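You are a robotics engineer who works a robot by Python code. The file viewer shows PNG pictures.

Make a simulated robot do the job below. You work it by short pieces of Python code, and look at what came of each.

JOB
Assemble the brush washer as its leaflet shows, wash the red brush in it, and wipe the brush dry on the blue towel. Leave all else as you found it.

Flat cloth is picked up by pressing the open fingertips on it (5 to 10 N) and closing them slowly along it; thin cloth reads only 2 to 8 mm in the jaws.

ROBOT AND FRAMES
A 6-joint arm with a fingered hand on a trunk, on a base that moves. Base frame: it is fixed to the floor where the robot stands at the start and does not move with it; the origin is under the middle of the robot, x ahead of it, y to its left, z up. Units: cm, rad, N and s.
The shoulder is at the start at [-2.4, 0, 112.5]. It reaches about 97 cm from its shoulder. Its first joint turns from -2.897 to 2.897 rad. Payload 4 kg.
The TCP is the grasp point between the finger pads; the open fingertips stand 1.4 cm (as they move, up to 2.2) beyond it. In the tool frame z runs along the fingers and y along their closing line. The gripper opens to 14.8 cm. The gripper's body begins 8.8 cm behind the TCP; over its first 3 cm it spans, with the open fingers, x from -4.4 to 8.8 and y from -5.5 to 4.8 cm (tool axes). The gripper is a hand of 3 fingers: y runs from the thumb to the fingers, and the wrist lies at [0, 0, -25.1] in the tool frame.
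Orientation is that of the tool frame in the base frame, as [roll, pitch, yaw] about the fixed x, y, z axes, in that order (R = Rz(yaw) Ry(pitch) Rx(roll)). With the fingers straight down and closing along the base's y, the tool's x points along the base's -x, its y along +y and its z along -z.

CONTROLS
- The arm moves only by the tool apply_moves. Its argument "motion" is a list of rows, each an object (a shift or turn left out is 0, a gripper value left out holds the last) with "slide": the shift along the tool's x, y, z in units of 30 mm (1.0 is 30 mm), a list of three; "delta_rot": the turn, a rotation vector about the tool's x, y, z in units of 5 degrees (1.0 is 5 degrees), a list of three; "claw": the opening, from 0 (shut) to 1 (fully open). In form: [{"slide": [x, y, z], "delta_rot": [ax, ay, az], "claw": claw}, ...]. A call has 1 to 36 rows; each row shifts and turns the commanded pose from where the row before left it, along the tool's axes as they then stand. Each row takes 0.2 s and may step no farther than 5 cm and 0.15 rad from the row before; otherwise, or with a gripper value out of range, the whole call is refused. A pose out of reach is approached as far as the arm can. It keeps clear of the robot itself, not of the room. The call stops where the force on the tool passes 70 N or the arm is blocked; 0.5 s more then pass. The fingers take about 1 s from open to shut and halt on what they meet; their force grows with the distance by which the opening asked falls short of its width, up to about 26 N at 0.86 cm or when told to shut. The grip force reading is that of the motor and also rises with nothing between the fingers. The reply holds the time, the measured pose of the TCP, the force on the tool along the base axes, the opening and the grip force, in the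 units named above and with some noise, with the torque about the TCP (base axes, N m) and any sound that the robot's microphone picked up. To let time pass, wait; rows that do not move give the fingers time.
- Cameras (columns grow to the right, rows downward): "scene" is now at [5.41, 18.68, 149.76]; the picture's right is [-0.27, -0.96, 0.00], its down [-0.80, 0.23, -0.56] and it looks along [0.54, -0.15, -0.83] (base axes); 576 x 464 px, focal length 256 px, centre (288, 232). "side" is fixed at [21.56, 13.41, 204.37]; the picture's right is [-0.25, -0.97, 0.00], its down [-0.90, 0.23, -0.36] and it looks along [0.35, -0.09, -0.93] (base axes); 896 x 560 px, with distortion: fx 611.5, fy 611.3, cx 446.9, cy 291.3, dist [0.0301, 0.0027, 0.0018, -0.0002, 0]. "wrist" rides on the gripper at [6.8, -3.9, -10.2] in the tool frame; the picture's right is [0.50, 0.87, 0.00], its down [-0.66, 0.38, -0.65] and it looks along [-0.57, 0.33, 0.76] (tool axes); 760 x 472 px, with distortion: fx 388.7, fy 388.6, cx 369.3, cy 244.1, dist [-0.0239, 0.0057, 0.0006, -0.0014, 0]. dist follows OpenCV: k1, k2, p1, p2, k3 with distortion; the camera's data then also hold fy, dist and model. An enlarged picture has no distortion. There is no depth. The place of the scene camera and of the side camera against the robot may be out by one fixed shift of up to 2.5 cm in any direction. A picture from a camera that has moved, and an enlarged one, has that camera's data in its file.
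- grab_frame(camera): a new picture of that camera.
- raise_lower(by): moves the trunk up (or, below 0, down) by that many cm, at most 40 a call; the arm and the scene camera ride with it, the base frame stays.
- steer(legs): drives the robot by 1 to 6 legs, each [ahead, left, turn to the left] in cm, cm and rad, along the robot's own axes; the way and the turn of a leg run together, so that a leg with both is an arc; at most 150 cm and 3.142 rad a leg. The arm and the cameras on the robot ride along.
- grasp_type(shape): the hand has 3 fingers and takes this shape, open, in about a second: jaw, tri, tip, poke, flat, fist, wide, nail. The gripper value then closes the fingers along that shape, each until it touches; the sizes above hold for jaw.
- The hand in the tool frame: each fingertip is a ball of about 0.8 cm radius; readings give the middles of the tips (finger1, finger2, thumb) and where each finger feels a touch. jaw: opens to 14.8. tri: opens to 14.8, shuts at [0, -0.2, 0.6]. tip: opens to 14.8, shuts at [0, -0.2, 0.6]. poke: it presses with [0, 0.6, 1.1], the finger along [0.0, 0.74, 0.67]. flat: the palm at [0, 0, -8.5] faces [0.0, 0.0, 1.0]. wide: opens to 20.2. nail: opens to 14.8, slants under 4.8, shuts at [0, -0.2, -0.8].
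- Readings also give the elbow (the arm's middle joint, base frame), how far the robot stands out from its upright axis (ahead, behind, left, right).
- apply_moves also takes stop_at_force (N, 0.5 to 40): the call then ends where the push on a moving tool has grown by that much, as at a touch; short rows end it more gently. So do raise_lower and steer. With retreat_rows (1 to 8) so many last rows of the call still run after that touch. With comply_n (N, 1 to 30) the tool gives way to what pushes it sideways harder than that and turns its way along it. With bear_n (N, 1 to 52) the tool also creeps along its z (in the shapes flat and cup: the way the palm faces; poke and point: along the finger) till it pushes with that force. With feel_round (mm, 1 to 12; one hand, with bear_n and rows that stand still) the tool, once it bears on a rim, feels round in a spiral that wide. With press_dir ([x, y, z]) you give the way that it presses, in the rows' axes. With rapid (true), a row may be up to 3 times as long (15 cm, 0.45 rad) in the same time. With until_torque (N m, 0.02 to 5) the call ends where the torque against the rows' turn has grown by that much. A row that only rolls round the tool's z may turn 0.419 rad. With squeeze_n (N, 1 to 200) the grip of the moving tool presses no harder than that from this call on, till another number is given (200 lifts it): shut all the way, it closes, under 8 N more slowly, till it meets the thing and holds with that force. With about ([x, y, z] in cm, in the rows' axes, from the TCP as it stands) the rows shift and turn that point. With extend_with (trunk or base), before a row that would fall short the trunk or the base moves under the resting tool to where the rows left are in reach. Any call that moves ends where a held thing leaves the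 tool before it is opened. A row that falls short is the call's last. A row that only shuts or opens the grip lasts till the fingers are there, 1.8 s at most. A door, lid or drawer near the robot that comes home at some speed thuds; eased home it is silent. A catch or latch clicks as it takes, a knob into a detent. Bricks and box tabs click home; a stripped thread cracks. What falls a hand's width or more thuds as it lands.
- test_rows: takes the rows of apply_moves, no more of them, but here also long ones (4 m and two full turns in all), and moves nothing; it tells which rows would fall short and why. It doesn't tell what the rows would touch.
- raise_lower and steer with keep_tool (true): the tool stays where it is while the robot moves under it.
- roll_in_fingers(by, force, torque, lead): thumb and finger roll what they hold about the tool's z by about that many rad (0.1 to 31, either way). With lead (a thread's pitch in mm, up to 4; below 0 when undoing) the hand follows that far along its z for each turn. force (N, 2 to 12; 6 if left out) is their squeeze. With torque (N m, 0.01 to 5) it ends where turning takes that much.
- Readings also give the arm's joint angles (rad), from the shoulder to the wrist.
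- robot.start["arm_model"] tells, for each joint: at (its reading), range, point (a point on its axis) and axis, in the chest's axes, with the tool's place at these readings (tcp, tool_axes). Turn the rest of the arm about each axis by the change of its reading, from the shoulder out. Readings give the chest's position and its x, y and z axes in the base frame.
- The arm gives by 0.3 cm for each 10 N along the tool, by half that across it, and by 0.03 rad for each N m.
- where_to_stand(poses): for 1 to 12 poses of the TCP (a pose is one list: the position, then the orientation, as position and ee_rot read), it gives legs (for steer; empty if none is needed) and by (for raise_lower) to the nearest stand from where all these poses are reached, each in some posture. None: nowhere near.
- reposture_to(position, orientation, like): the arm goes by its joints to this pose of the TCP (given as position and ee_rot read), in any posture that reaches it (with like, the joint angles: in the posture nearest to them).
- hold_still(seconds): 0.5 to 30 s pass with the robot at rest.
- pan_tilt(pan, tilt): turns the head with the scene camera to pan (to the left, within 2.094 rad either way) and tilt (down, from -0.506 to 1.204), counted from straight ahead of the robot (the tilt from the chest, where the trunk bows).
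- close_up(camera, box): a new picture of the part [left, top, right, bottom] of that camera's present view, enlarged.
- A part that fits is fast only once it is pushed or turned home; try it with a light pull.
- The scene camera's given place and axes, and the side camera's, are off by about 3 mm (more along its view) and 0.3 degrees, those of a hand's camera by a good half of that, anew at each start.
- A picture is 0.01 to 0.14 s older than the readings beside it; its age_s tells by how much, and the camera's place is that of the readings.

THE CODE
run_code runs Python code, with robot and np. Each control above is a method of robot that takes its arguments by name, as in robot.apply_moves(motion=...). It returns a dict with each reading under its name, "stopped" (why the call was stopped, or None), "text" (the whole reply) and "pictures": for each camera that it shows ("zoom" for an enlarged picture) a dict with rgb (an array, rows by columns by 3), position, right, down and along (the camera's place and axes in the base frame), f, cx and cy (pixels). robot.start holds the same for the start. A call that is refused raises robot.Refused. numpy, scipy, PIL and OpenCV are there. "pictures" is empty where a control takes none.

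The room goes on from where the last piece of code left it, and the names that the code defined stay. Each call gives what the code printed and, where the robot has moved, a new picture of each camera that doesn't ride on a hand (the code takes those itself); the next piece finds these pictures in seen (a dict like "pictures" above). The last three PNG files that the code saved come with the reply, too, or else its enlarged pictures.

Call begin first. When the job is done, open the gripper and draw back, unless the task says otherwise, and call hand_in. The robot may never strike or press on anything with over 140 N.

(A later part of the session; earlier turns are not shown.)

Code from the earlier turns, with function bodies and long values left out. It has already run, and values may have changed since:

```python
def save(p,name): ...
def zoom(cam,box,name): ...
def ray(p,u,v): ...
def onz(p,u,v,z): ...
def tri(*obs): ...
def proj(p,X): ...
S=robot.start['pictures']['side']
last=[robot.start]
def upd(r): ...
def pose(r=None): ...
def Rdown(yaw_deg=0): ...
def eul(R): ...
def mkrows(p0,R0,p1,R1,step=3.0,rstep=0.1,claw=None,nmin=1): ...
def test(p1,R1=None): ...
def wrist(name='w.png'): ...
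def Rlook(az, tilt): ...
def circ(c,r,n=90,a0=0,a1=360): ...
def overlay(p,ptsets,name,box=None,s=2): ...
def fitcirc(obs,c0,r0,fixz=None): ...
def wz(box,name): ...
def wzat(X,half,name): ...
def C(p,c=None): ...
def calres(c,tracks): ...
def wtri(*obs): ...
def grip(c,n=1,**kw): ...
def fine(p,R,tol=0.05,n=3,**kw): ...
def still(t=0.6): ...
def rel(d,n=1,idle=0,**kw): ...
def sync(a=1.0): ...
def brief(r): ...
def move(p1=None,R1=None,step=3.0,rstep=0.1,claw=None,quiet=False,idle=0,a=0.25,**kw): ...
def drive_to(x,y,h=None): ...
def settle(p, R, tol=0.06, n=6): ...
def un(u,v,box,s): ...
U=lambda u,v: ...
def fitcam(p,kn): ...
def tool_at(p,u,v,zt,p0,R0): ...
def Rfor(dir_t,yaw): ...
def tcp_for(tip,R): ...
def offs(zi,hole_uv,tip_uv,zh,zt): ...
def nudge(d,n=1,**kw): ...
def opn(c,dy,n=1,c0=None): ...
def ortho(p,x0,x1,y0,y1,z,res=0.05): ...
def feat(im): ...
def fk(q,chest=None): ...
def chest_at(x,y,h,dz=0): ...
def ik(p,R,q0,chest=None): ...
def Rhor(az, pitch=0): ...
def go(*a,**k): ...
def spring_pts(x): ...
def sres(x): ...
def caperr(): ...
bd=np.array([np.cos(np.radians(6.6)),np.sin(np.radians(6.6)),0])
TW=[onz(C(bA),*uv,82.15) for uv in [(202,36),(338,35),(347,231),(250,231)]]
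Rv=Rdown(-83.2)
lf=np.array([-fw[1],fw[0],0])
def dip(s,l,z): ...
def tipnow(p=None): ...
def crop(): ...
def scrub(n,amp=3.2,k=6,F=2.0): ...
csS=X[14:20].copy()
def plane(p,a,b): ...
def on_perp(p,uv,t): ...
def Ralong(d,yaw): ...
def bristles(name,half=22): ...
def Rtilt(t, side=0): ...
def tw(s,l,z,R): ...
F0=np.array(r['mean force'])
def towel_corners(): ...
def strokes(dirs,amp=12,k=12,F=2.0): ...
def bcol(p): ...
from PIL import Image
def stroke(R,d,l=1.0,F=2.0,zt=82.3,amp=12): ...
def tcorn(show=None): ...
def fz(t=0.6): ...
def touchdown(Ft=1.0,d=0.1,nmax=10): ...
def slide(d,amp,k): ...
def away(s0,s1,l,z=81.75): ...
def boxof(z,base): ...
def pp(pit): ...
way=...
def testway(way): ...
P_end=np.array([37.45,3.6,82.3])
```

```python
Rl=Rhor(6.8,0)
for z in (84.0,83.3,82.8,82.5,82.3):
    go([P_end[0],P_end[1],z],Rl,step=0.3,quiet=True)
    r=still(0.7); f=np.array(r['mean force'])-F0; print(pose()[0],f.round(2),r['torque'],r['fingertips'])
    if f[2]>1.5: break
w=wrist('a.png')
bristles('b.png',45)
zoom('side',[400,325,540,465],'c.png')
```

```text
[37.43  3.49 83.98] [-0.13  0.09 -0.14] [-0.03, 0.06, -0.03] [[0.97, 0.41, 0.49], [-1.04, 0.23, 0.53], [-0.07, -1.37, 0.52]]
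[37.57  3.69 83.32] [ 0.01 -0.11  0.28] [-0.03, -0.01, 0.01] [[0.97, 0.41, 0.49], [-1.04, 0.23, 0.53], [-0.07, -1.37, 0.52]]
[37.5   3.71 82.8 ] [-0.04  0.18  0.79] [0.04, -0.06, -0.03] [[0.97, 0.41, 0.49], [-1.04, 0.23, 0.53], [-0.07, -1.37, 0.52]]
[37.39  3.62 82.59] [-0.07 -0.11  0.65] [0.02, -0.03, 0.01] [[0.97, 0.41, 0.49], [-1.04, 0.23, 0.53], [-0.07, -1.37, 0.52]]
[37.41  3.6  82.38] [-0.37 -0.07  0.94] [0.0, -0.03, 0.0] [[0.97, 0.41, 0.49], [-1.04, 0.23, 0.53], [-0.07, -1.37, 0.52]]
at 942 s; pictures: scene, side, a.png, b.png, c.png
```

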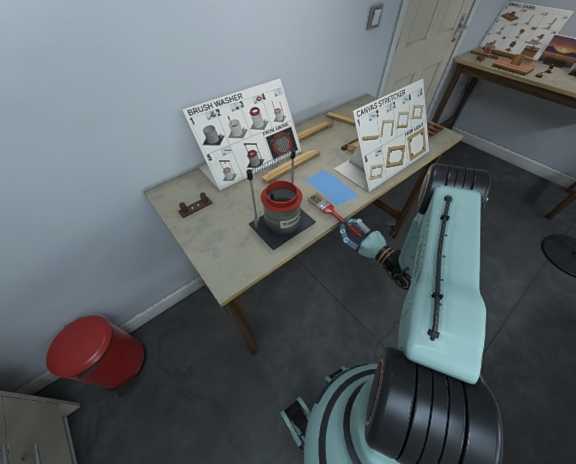

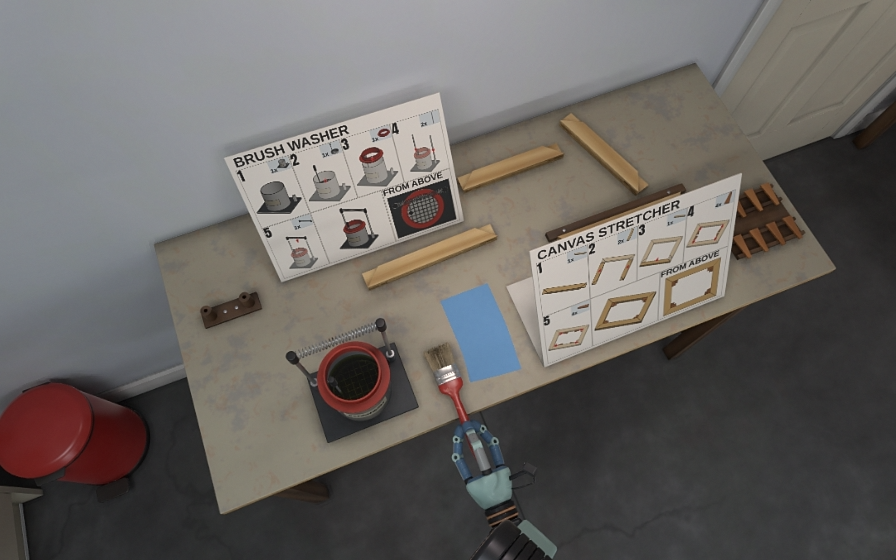

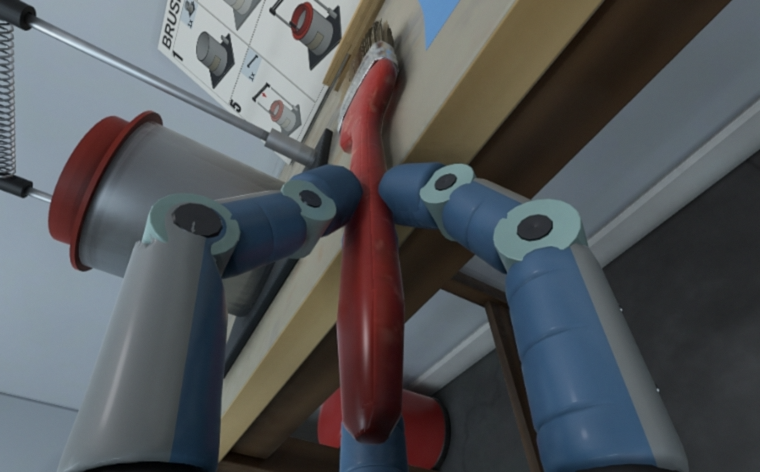

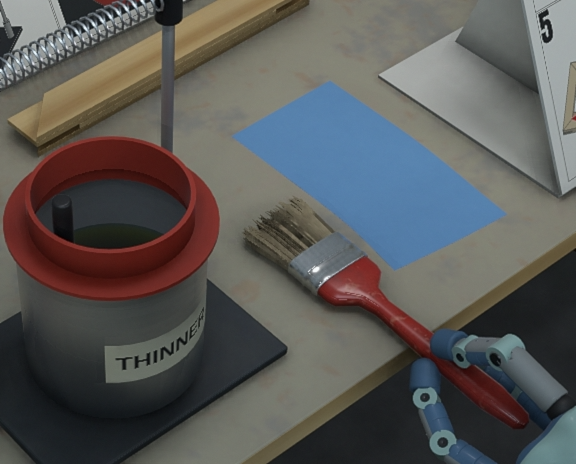

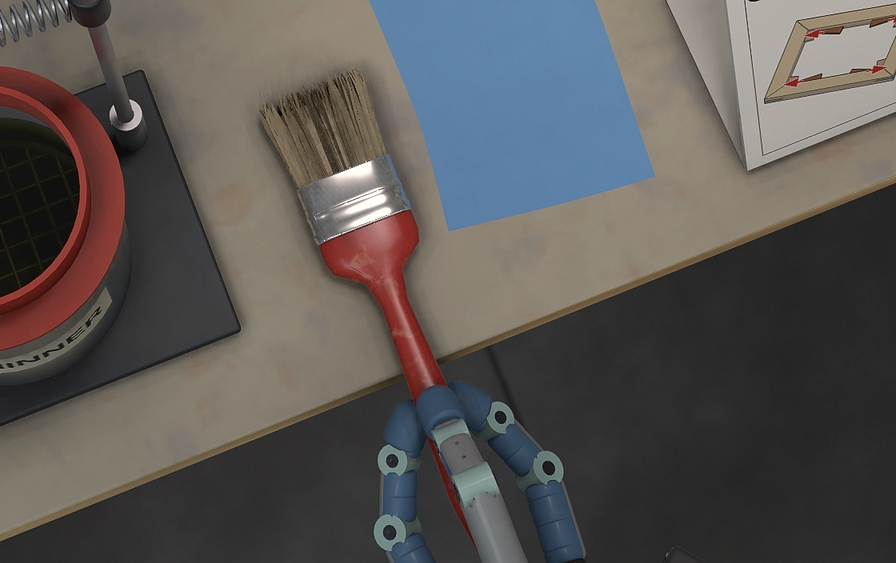

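```python
go([P_end[0],P_end[1],82.2],Rl,step=0.3,quiet=True)
grip(0.15,3); 
grip(0.22,3)
still(0.6)
w=wrist('a.png')
bristles('b.png',45)
```

```text
t 944.4 p [37.42  3.59 82.18] rot [-1.571, 0.002, -1.455] F [-0.2, 0.12, 0.36] T [0.04, 0.0, 0.01] gap 2.26 gf 0.0 
   tips [[1.57, 0.89, 0.56], [-1.59, 1.02, 0.68], [0.01, -1.8, 0.55]] {}
t 945.4 p [37.41  3.59 82.18] rot [-1.571, 0.002, -1.455] F [-0.02, 0.07, -0.16] T [0.02, -0.04, -0.01] gap 3.42 gf 0.0 
   tips [[2.09, 1.25, 0.61], [-2.08, 1.22, 0.6], [-0.02, -2.4, 0.56]] {}
at 946 s; pictures: scene, side, a.png, b.png
```

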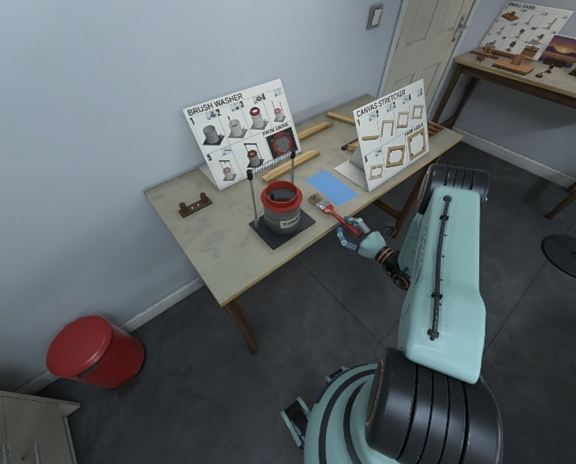

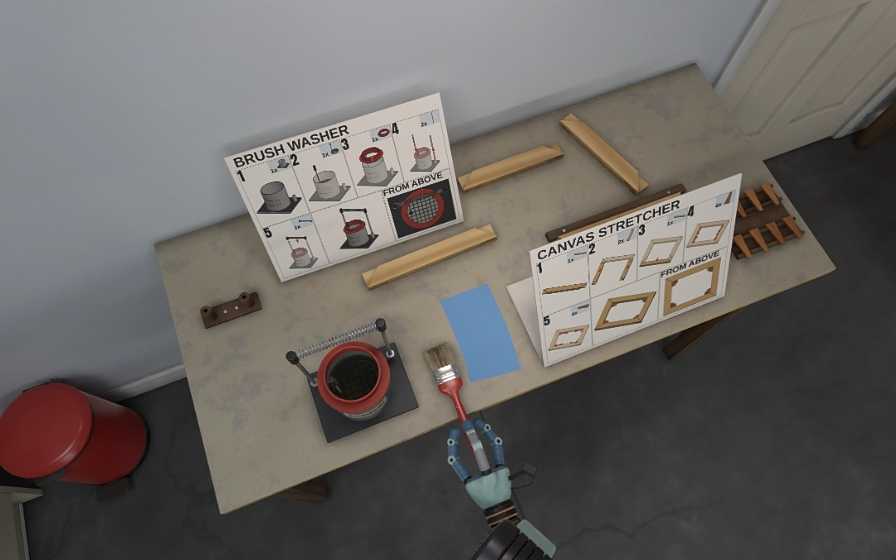

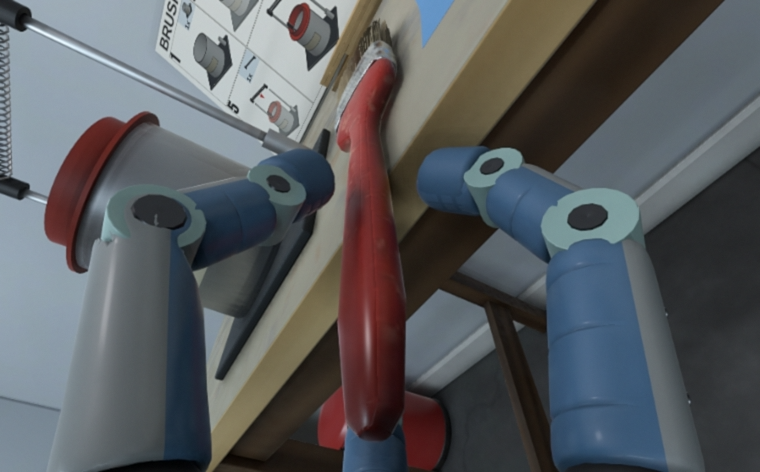

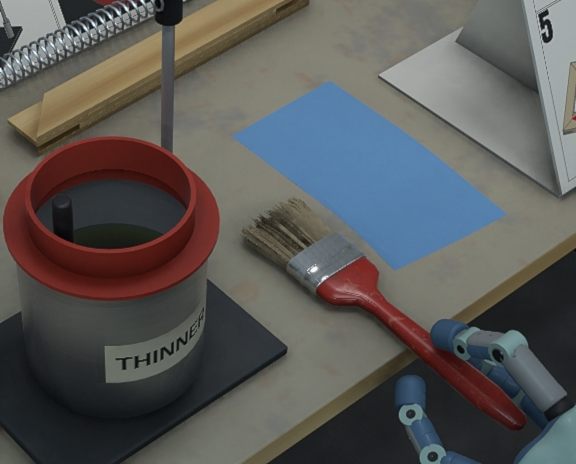

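```python
grip(0.32,2)
ax=Rl[:,2]
pA=np.array([P_end[0],P_end[1],82.2])
go(pA-ax*4.8,Rl,step=1.0)
grip(0.16,2); r=grip(0.08,4,squeeze_n=5)
print(last[0]['touch'] if 'touch' in last[0] else None)
bristles('b.png',50); w=wrist('a.png')
```

```text
t 946.8 p [37.41  3.59 82.18] rot [-1.571, 0.002, -1.455] F [0.49, -0.11, 0.29] T [0.02, 0.03, 0.02] gap 4.77 gf 0.0 
   tips [[2.68, 1.65, 0.68], [-2.73, 1.53, 0.58], [0.0, -3.0, 0.57]] {}
t 948.3 p [32.72  3.1  82.17] rot [-1.571, 0.0, -1.455] F [1.0, 0.4, -0.3] T [-0.01, 0.01, -0.01] gap 4.8 gf 0.0 
t 949.8 p [32.72  3.11 82.18] rot [-1.571, 0.002, -1.455] F [0.01, -0.19, -0.05] T [0.03, 0.0, -0.03] gap 2.5 gf 0.0 
   tips [[1.83, 1.04, 0.56], [-1.84, 0.93, 0.64], [-0.01, -2.02, 0.58]] {}
t 951.1 p [32.72  3.12 82.18] rot [-1.571, 0.002, -1.455] F [0.04, 0.28, -0.1] T [-0.02, -0.03, 0.0] gap 1.5 gf 5.4 
   tips [[1.18, 0.7, 0.47], [-1.15, 0.72, 0.51], [0.04, -1.4, 0.62]] {'touch': [[0.85, 0.19, 0.48], [-0.74, 0.18, 0.54], [0.02, -0.83, 0.58]]}
[[0.85, 0.19, 0.48], [-0.74, 0.18, 0.54], [0.02, -0.83, 0.58]]
at 951 s; pictures: scene, side, b.png, a.png
```

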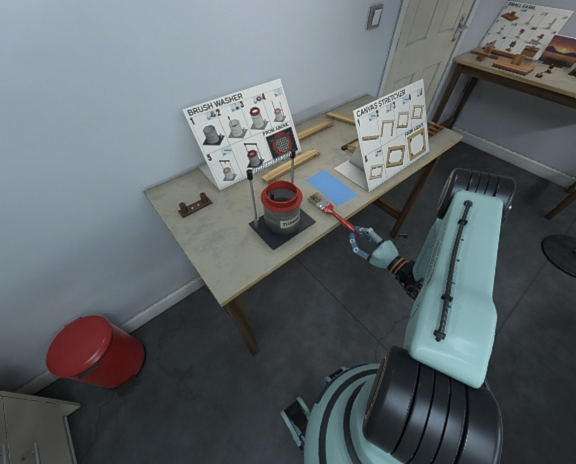

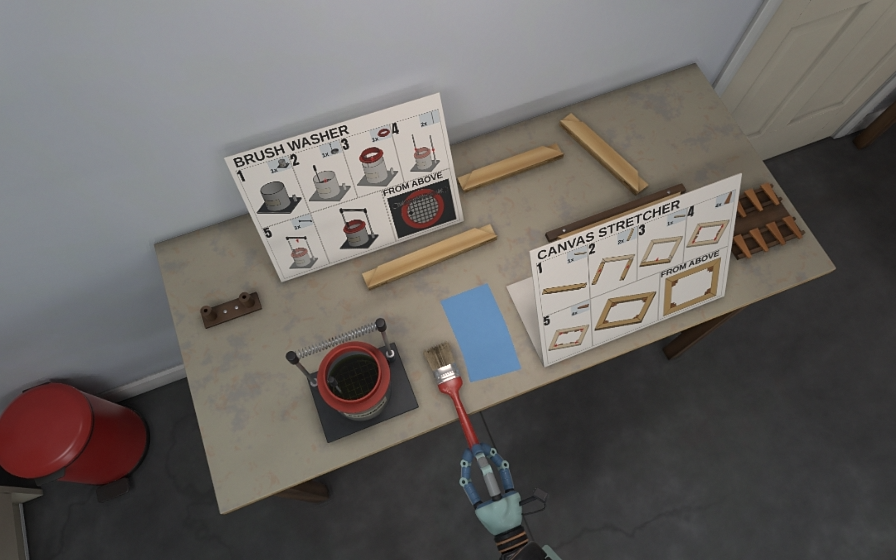

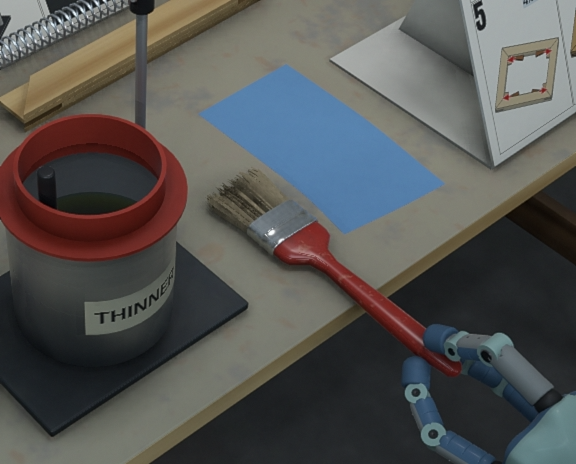

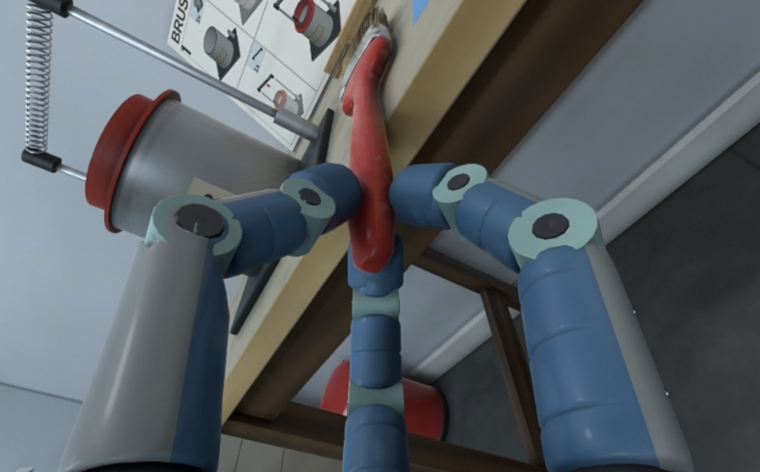

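```python
go(pA-ax*4.8+[0,0,0.35],Rl,step=0.3,quiet=True)
r=go(pA+ax*0.4+[0,0,0.35],Rl,step=0.6,stop_at_force=6)
go(pA+ax*0.4+[0,0,0.15],Rl,step=0.3)
grip(0.16,2); grip(0.32,3)
go(pA-ax*6+[0,0,0.15],Rl,step=1.2)
bristles('b.png',50); zb=zoom('side',[400,305,540,445],'c.png')
```

```text
t 954.3 p [37.91  3.78 82.53] rot [-1.571, 0.002, -1.455] F [-0.1, -0.5, 0.1] T [0.0, 0.01, 0.0] gap 1.45 gf 4.6 
t 954.7 p [37.89  3.58 82.32] rot [-1.569, 0.002, -1.455] F [0.4, 0.1, 1.7] T [0.02, -0.04, 0.0] gap 1.44 gf 5.2 
t 955.8 p [37.88  3.57 82.27] rot [-1.571, 0.002, -1.455] F [0.15, 0.02, 0.63] T [-0.02, -0.01, -0.04] gap 2.27 gf 0.0 
   tips [[1.68, 0.94, 0.62], [-1.75, 0.92, 0.56], [0.01, -1.98, 0.62]] {}
t 957.0 p [37.88  3.57 82.28] rot [-1.571, 0.002, -1.455] F [-0.12, 0.21, -0.28] T [0.02, -0.01, -0.01] gap 4.67 gf 0.0 
   tips [[2.64, 1.64, 0.59], [-2.72, 1.5, 0.53], [0.04, -3.14, 0.58]] {}
t 958.6 p [31.42  2.67 82.5 ] rot [-1.57, 0.001, -1.455] F [0.3, -1.0, -0.6] T [0.02, 0.0, 0.02] gap 4.67 gf 0.1
at 959 s; pictures: scene, side, b.png, c.png
```

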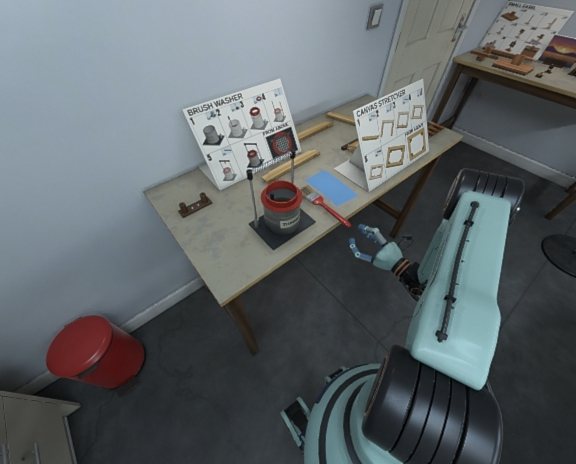

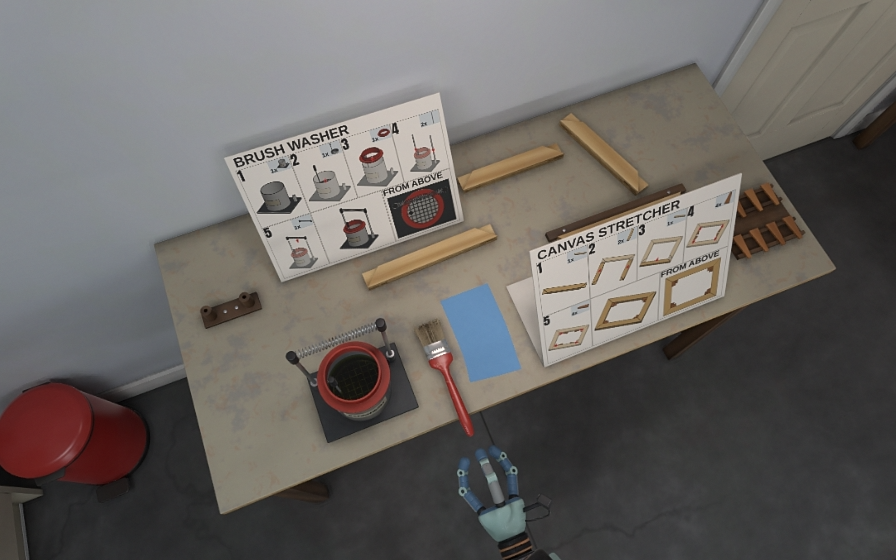

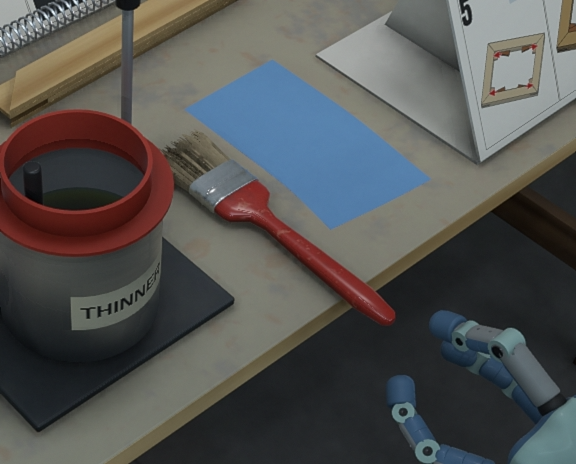

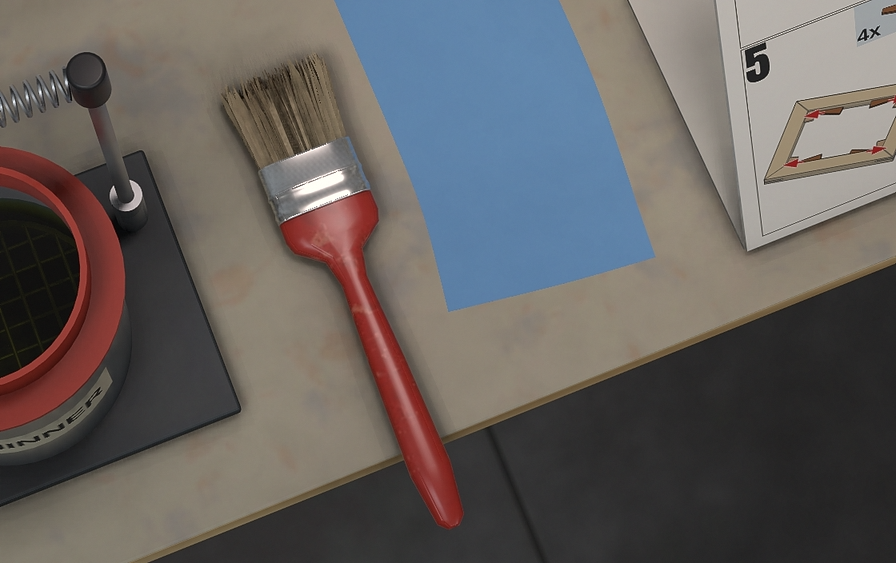

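```python
q=C(zb,csS)
E=onz(q,452,526,82.7); N=onz(q,348,268,82.7); T=onz(q,272,72,82.7); print(E,N,T,np.degrees(np.arctan2(*(T-E)[1::-1])))
q0=C(S,csS); print('orig',onz(q0,380+465/6,260+820/6,82.7),onz(q0,380+322/6,260+445/6,82.7),onz(q0,380+212/6,260+170/6,82.7))
go([29,2.5,90],Rl,step=2.5,quiet=True)
go([33,3,102],Rhor(6.8,45),step=2.5,quiet=True)
go([36,3.4,108],Rhor(6.8,90),step=2.5,quiet=True)
go([36,3.4,110],Rdown(-173.2),step=2.5,rstep=0.14,quiet=True)
go([36,3.4,110],Rdown(-83.2),step=2.5,rstep=0.14)
print(last[0]['joint angles'])
Rs=Rdown(6.6)
testway([(np.array([38,3.4,105.]),Rs),(np.array([43,4.6,95.]),Rs),(np.array([43,4.6,83.6]),Rs),(np.array([52,5.6,83.6]),Rs)])
```

```text
[35.85  3.39 82.7 ] [49.45  5.11 82.7 ] [60.45  6.35 82.7 ] 6.855552986085947
orig [43.88  4.   82.7 ] [57.69  5.47 82.7 ] [68.56  6.79 82.7 ]
t 969.8 p [ 36.02   3.51 110.12] rot [3.138, -0.001, 1.696] F [-0.1, -0.8, 0.0] T [0.02, 0.01, 0.01] gap 4.68 gf 0.1 
[0.679, 0.382, 0.0, 1.449, 0.091, 1.206, -0.841]
7
every row is in reach
fingertips at the last pose, as now bent (base frame): [[49.1, 6.8, 82.9], [54.5, 7.3, 82.8], [52.3, 2.3, 82.9]]
at 970 s; pictures: scene, side
```

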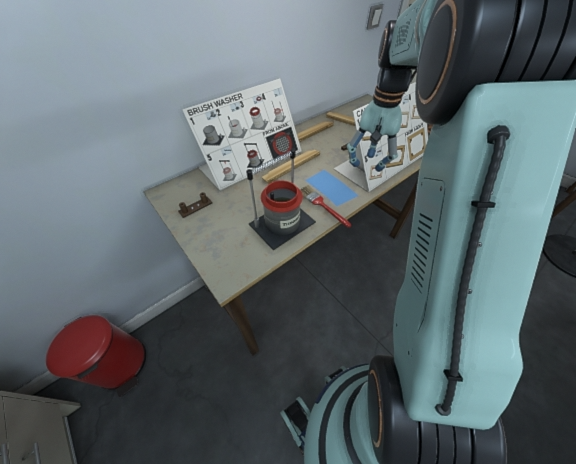

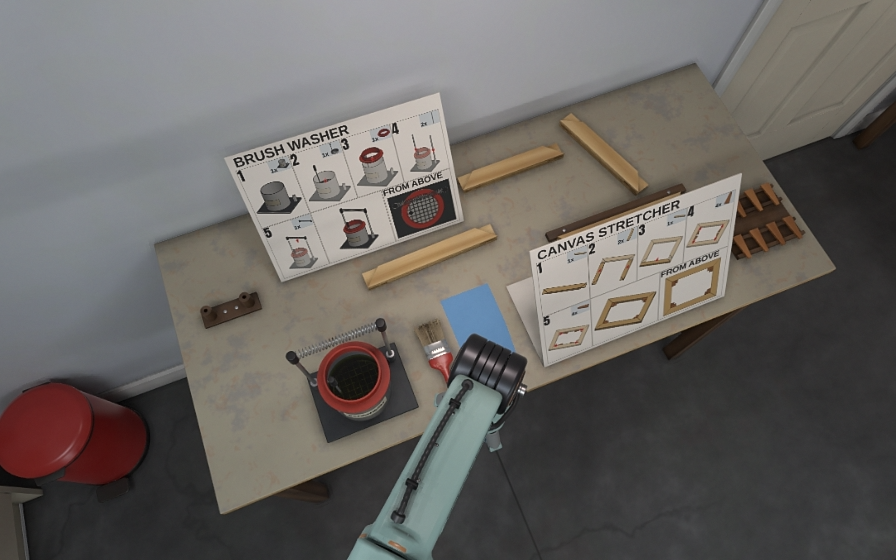

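```python
r=upd(robot.steer(legs=[[3.0,-28.0,0.0]],keep_tool=True)); brief(r); sync(); print(r['robot x, y, heading'])
upd(robot.pan_tilt(pan=-0.15,tilt=0.9)); sync()
Rs=Rdown(6.8); b2d=np.array([np.cos(np.radians(6.85)),np.sin(np.radians(6.85)),0])
G=np.array([35.85,3.33,0])+7.5*b2d+0.55*lf
go([38,3.6,106],Rs,step=2.5,rstep=0.14,quiet=True)
grip(0.3,2)
go(G+[0,0,88],Rs,step=2.5)
w=wrist('a.png')
print(proj(C(w),np.array([35.85,3.33,82.8])+7.5*b2d),proj(C(w),np.array([35.85,3.33,82.8])+4*b2d),proj(C(w),np.array([35.85,3.33,82.8])+12*b2d))
```

```text
t 975.9 p [ 35.98   3.52 110.12] rot [3.137, 0.002, 1.693] F [-0.3, -0.9, 0.1] T [-0.01, 0.0, 0.03] gap 4.68 gf 0.0 
[-2.82, 8.53, -0.011]
t 980.5 p [ 37.83   3.71 106.07] rot [3.138, -0.003, -3.027] F [-0.17, 0.16, 0.02] T [-0.02, 0.0, 0.01] gap 4.44 gf 0.0 
   tips [[2.6, 1.43, 0.6], [-2.61, 1.54, 0.61], [-0.01, -3.03, 0.57]] {}
t 982.6 p [43.13  4.55 87.91] rot [3.14, -0.002, -3.027] F [0.6, 0.2, -0.1] T [0.0, 0.01, 0.02] gap 4.47 gf 0.1 
[[363.87 156.47]] [[407.56  85.5 ]] [[320.49 227.08]]
at 983 s; pictures: scene, side, a.png
```

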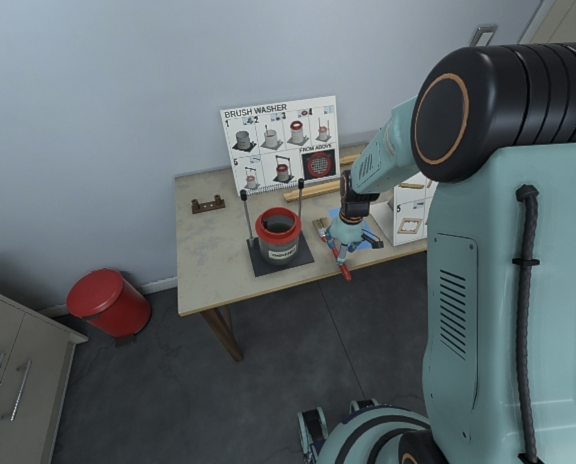

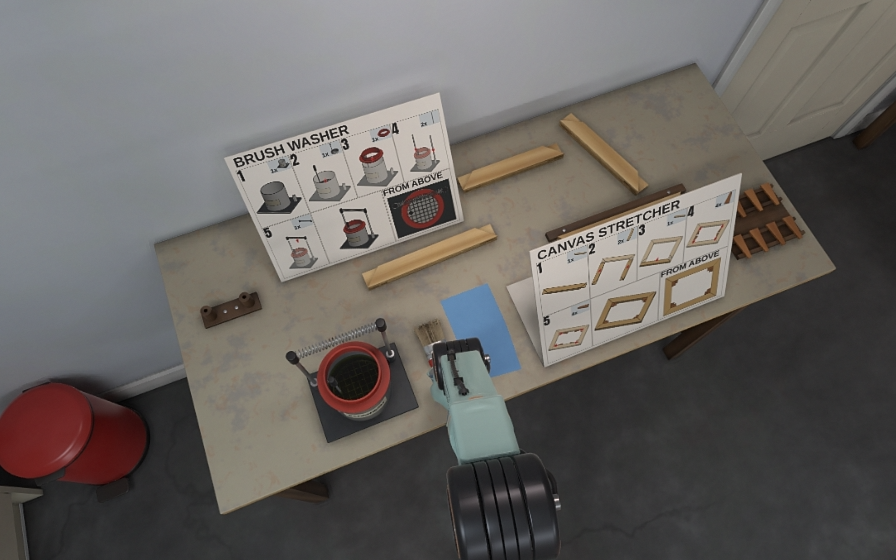

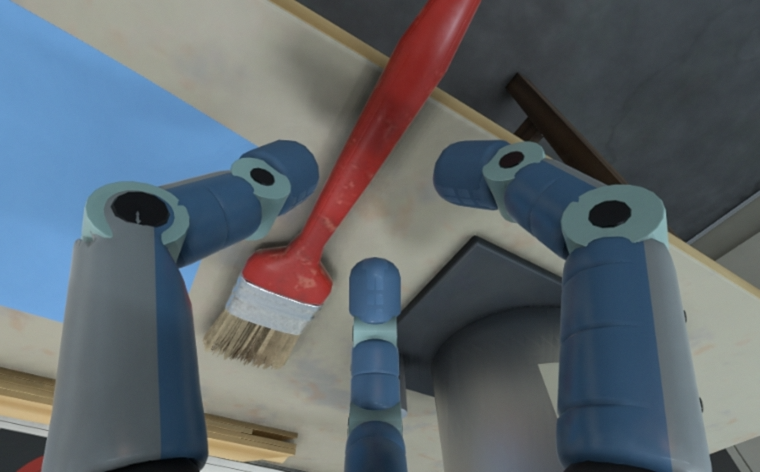

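```python
go(G+[0,0,84.5],Rs,step=1.5,quiet=True)
go(G+[0,0,83.62],Rs,step=0.4)
grip(0.2,2); r=grip(0.145,4,squeeze_n=5)
w=wrist('a.png')
```

```text
t 984.4 p [43.36  4.62 83.58] rot [3.14, -0.002, -3.027] F [0.0, 0.4, 0.4] T [0.02, 0.01, 0.04] gap 4.47 gf 0.0 
t 985.6 p [43.33  4.62 83.6 ] rot [3.14, 0.0, -3.027] F [0.32, -0.01, 0.31] T [0.03, 0.0, 0.02] gap 3.15 gf 0.0 
   tips [[2.06, 1.12, 0.51], [-2.01, 1.15, 0.59], [-0.06, -2.3, 0.54]] {}
t 987.0 p [43.27  4.66 83.61] rot [3.14, 0.0, -3.027] F [0.09, 0.09, 0.56] T [0.02, 0.0, 0.0] gap 2.53 gf 5.0 
   tips [[1.2, 0.9, 0.38], [-1.09, 0.85, 0.32], [0.02, -2.0, 0.53]] {'touch': [[1.22, 0.4, 0.73], [-1.13, 0.28, 0.73], [0.02, -1.38, 0.63]]}
at 987 s; pictures: scene, side, a.png
```

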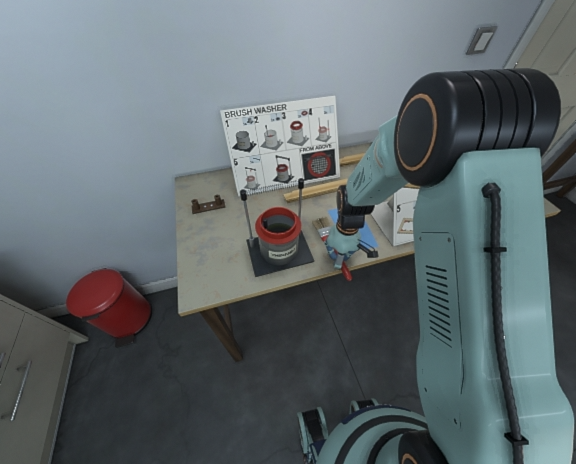

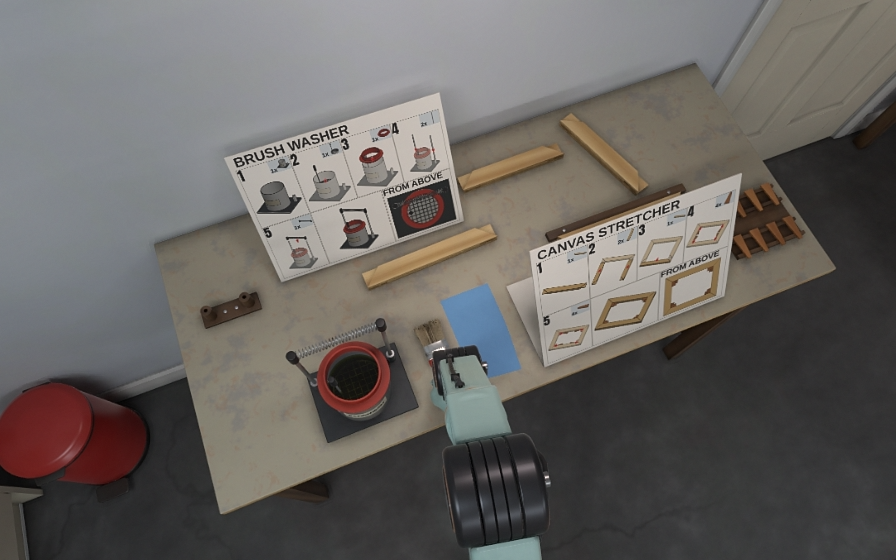

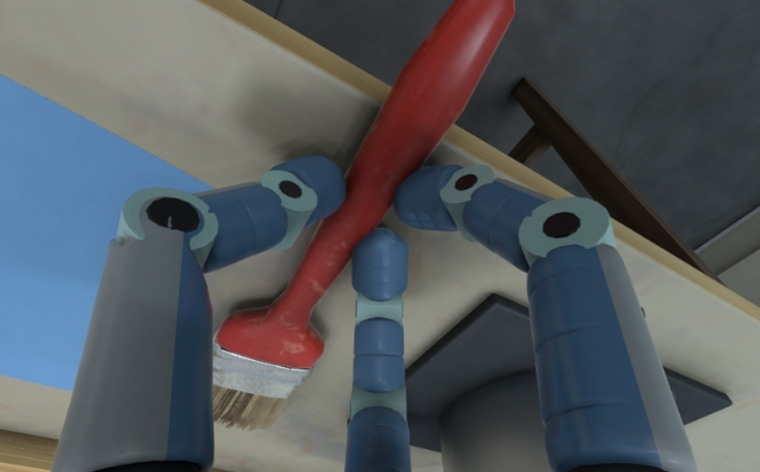

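```python
G2=G+b2d*7.9
go(G+[0,0,83.7],Rs,step=0.3,quiet=True)
go(G2+[0,0,83.7],Rs,step=0.6,stop_at_force=6)
go(G2+[0,0,83.62],Rs,step=0.3,quiet=True)
grip(0.25,3)
go(G2+[0,0,92],Rs,step=1.5)
w=wrist('a.png')
go([40,3,108],Rs,step=2.5)
go([30,-6,116],Rdown(-30),step=2.5)
zb=zoom('side',[380,260,540,400],'b.png')
```

```text
t 990.9 p [50.86  5.93 83.92] rot [3.139, -0.002, -3.019] F [-1.5, -0.4, 3.0] T [0.02, 0.0, 0.01] gap 2.46 gf 5.3 
t 992.9 p [50.9   5.91 83.88] rot [3.139, 0.0, -3.019] F [-0.47, 0.0, 0.52] T [0.01, -0.04, -0.01] gap 3.72 gf 0.0 
   tips [[2.29, 1.31, 0.62], [-2.29, 1.37, 0.61], [0.07, -2.66, 0.6]] {}
t 994.5 p [51.12  5.72 92.01] rot [3.139, 0.0, -3.019] F [0.3, 0.9, -0.3] T [0.03, 0.0, -0.02] gap 3.71 gf 0.1 
t 996.5 p [ 39.93   3.02 107.82] rot [3.139, 0.001, -3.019] F [0.6, -0.4, -0.4] T [-0.02, -0.02, 0.0] gap 3.71 gf 0.1 
t 998.3 p [ 29.98  -5.89 116.07] rot [-3.137, 0.003, 2.619] F [0.3, -0.3, 1.3] T [0.0, 0.01, 0.0] gap 3.71 gf 0.0
at 998 s; pictures: scene, side, a.png, b.png
```

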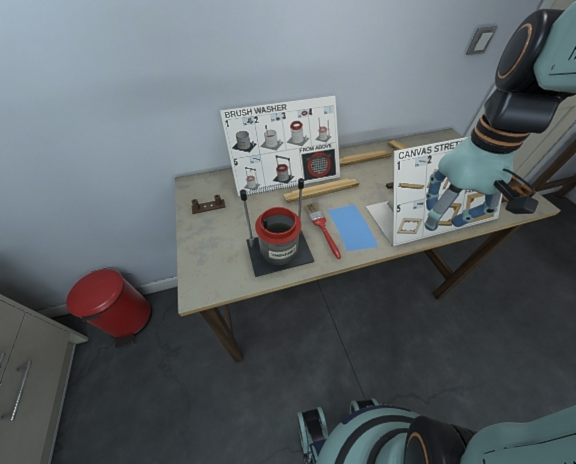

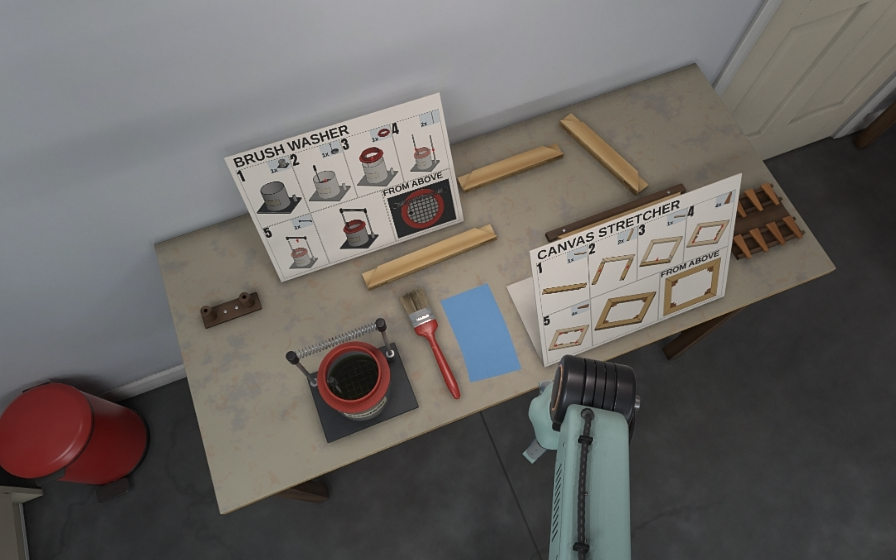

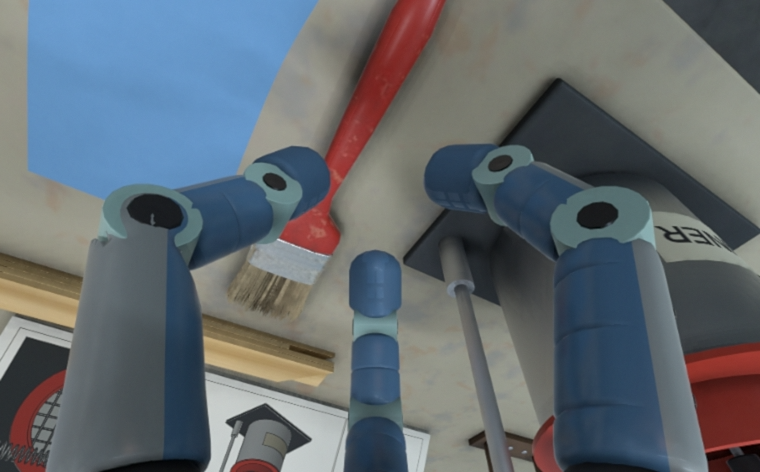

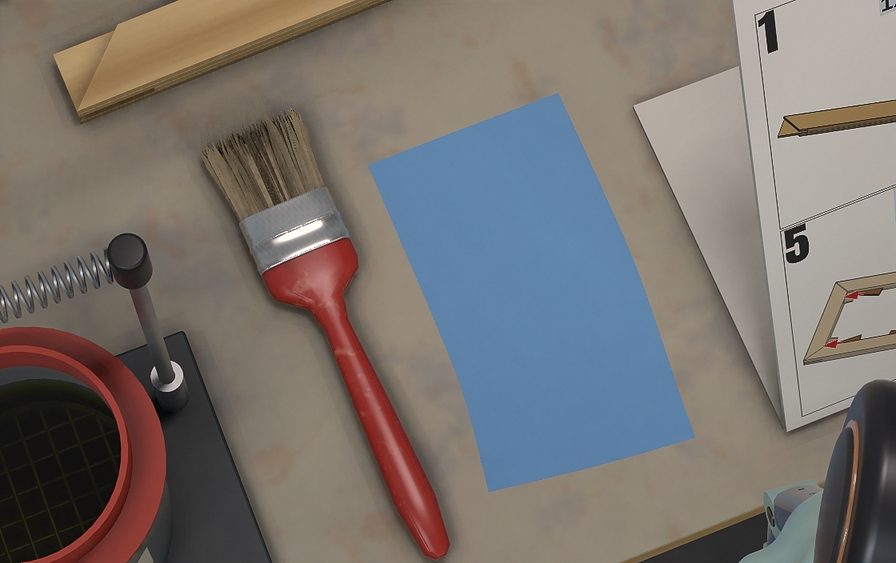

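```python
go([24,-10,116],Rdown(-30),step=2.5,quiet=True)
grip(1.0,3,squeeze_n=200)
still(2.0)
Sn=robot.grab_frame(camera='side')['pictures']['side']
Image.fromarray(np.vstack([S['rgb'][50:520,130:860],Sn['rgb'][50:520,130:860]])).resize((1095,1410),Image.LANCZOS).save('a.png')
q=C(zb,csS); print('brush',onz(q,437,558,82.7),onz(q,252,128,82.7))
print('towel',[onz(q,u,v,82.2).round(1) for u,v in ((694,437),(489,491),(369,166),(559,93))],TW)
zoom('scene',[200,85,360,285],'b.png')
zoom('side',[270,300,430,450],'c.png')
```

```text
t 1000.9 p [ 23.94  -9.63 116.03] rot [-3.137, 0.005, 2.618] F [0.04, -0.04, -0.05] T [-0.01, 0.01, 0.01] gap 14.8 gf 0.1 
   tips [[7.13, 4.0, 0.56], [-7.11, 4.1, 0.6], [-0.01, -8.26, 0.58]] {}
brush [43.49  4.15 82.7 ] [68.   7.8 82.7]
towel [array([ 46.3, -10.1,  82.2]), array([46.2,  0.7, 82.2]), array([64.6,  2.3, 82.2]), array([66. , -8.6, 82.2])] [array([ 46.93, -10.87,  82.15]), array([45.59, -0.05, 82.15]), array([65.51,  2.31, 82.15]), array([66.85, -8.58, 82.15])]
at 1003 s; pictures: scene, side, a.png, b.png, c.png
```

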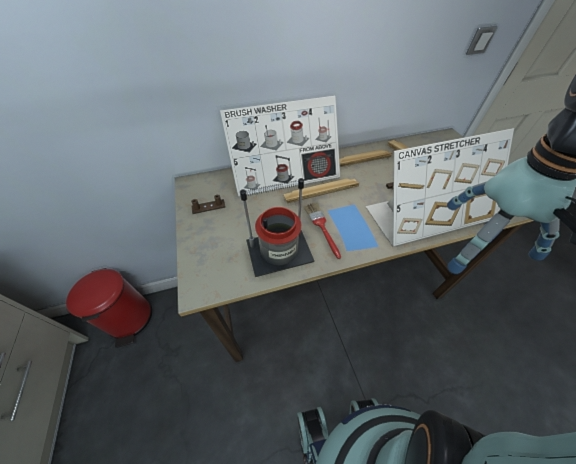

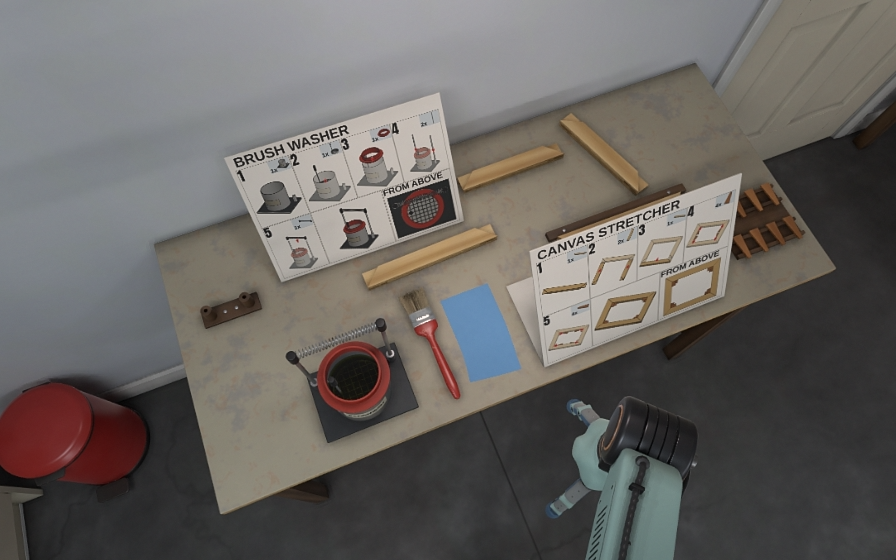

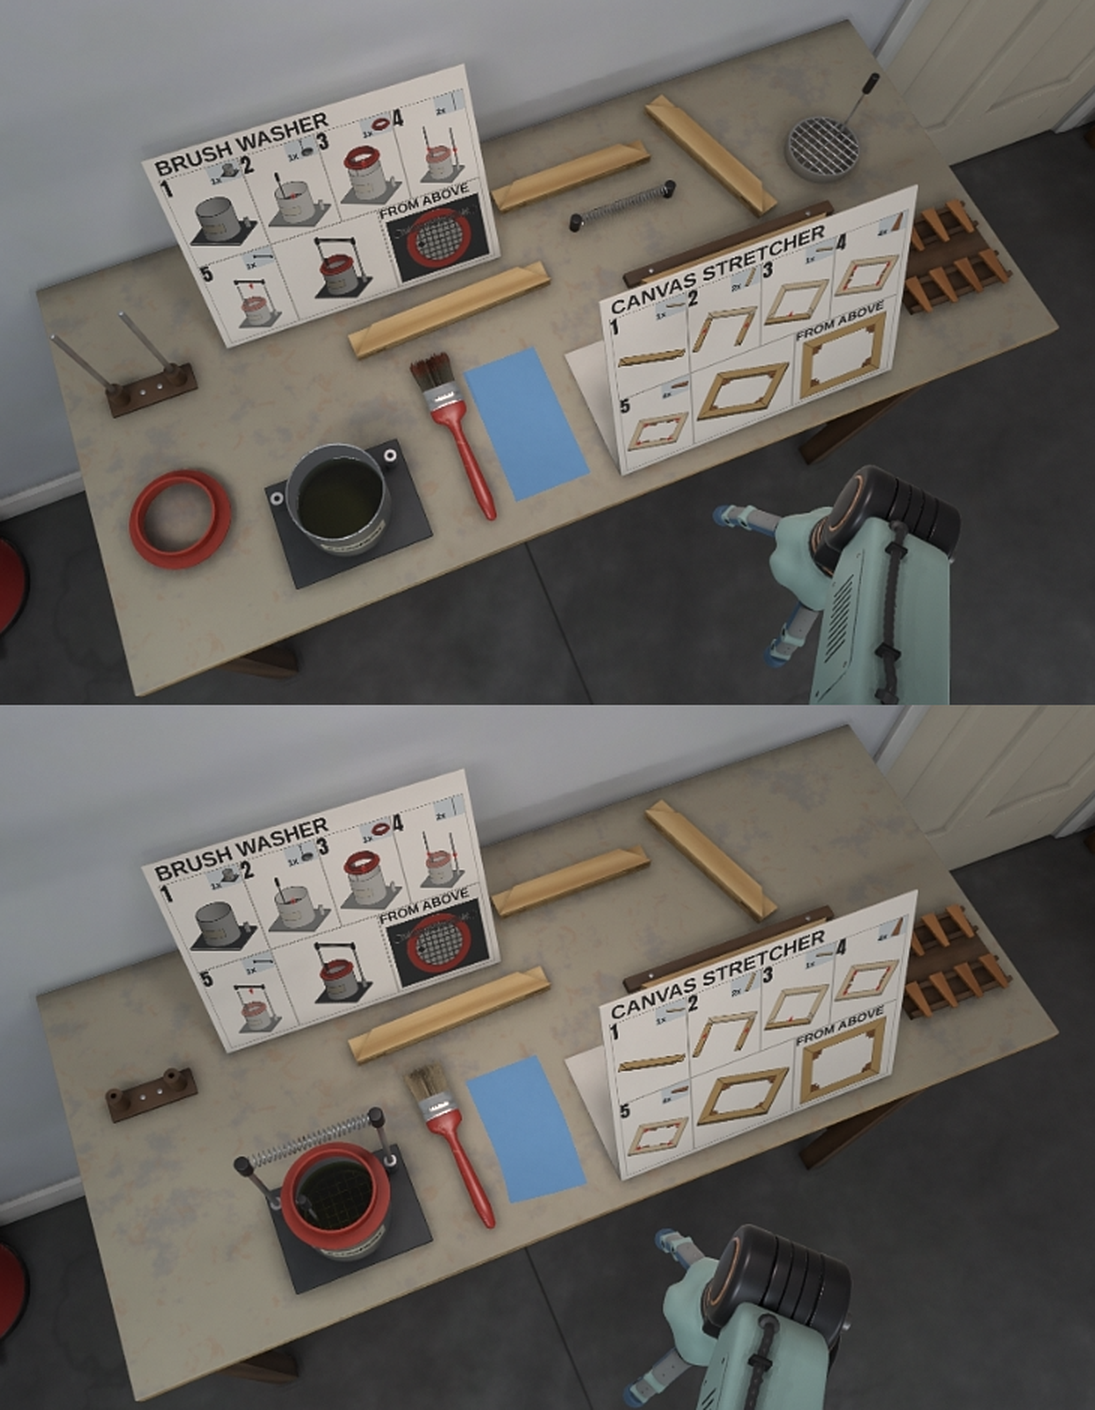

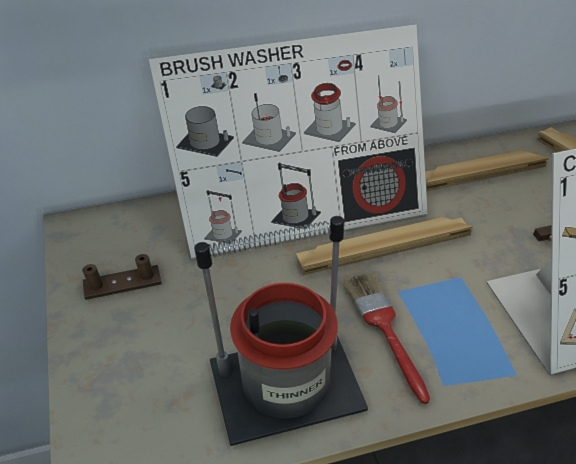

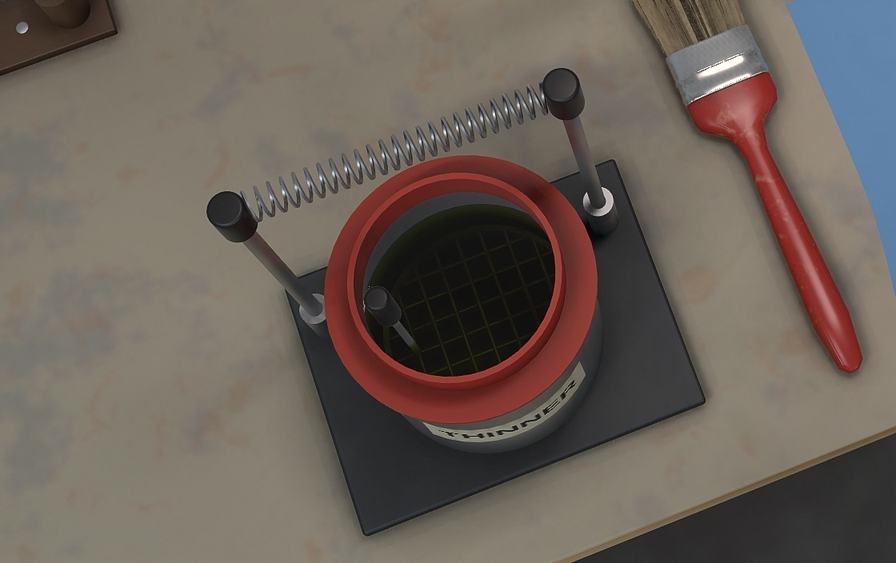

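Request:
hand_in()

```text
Handed in.
```

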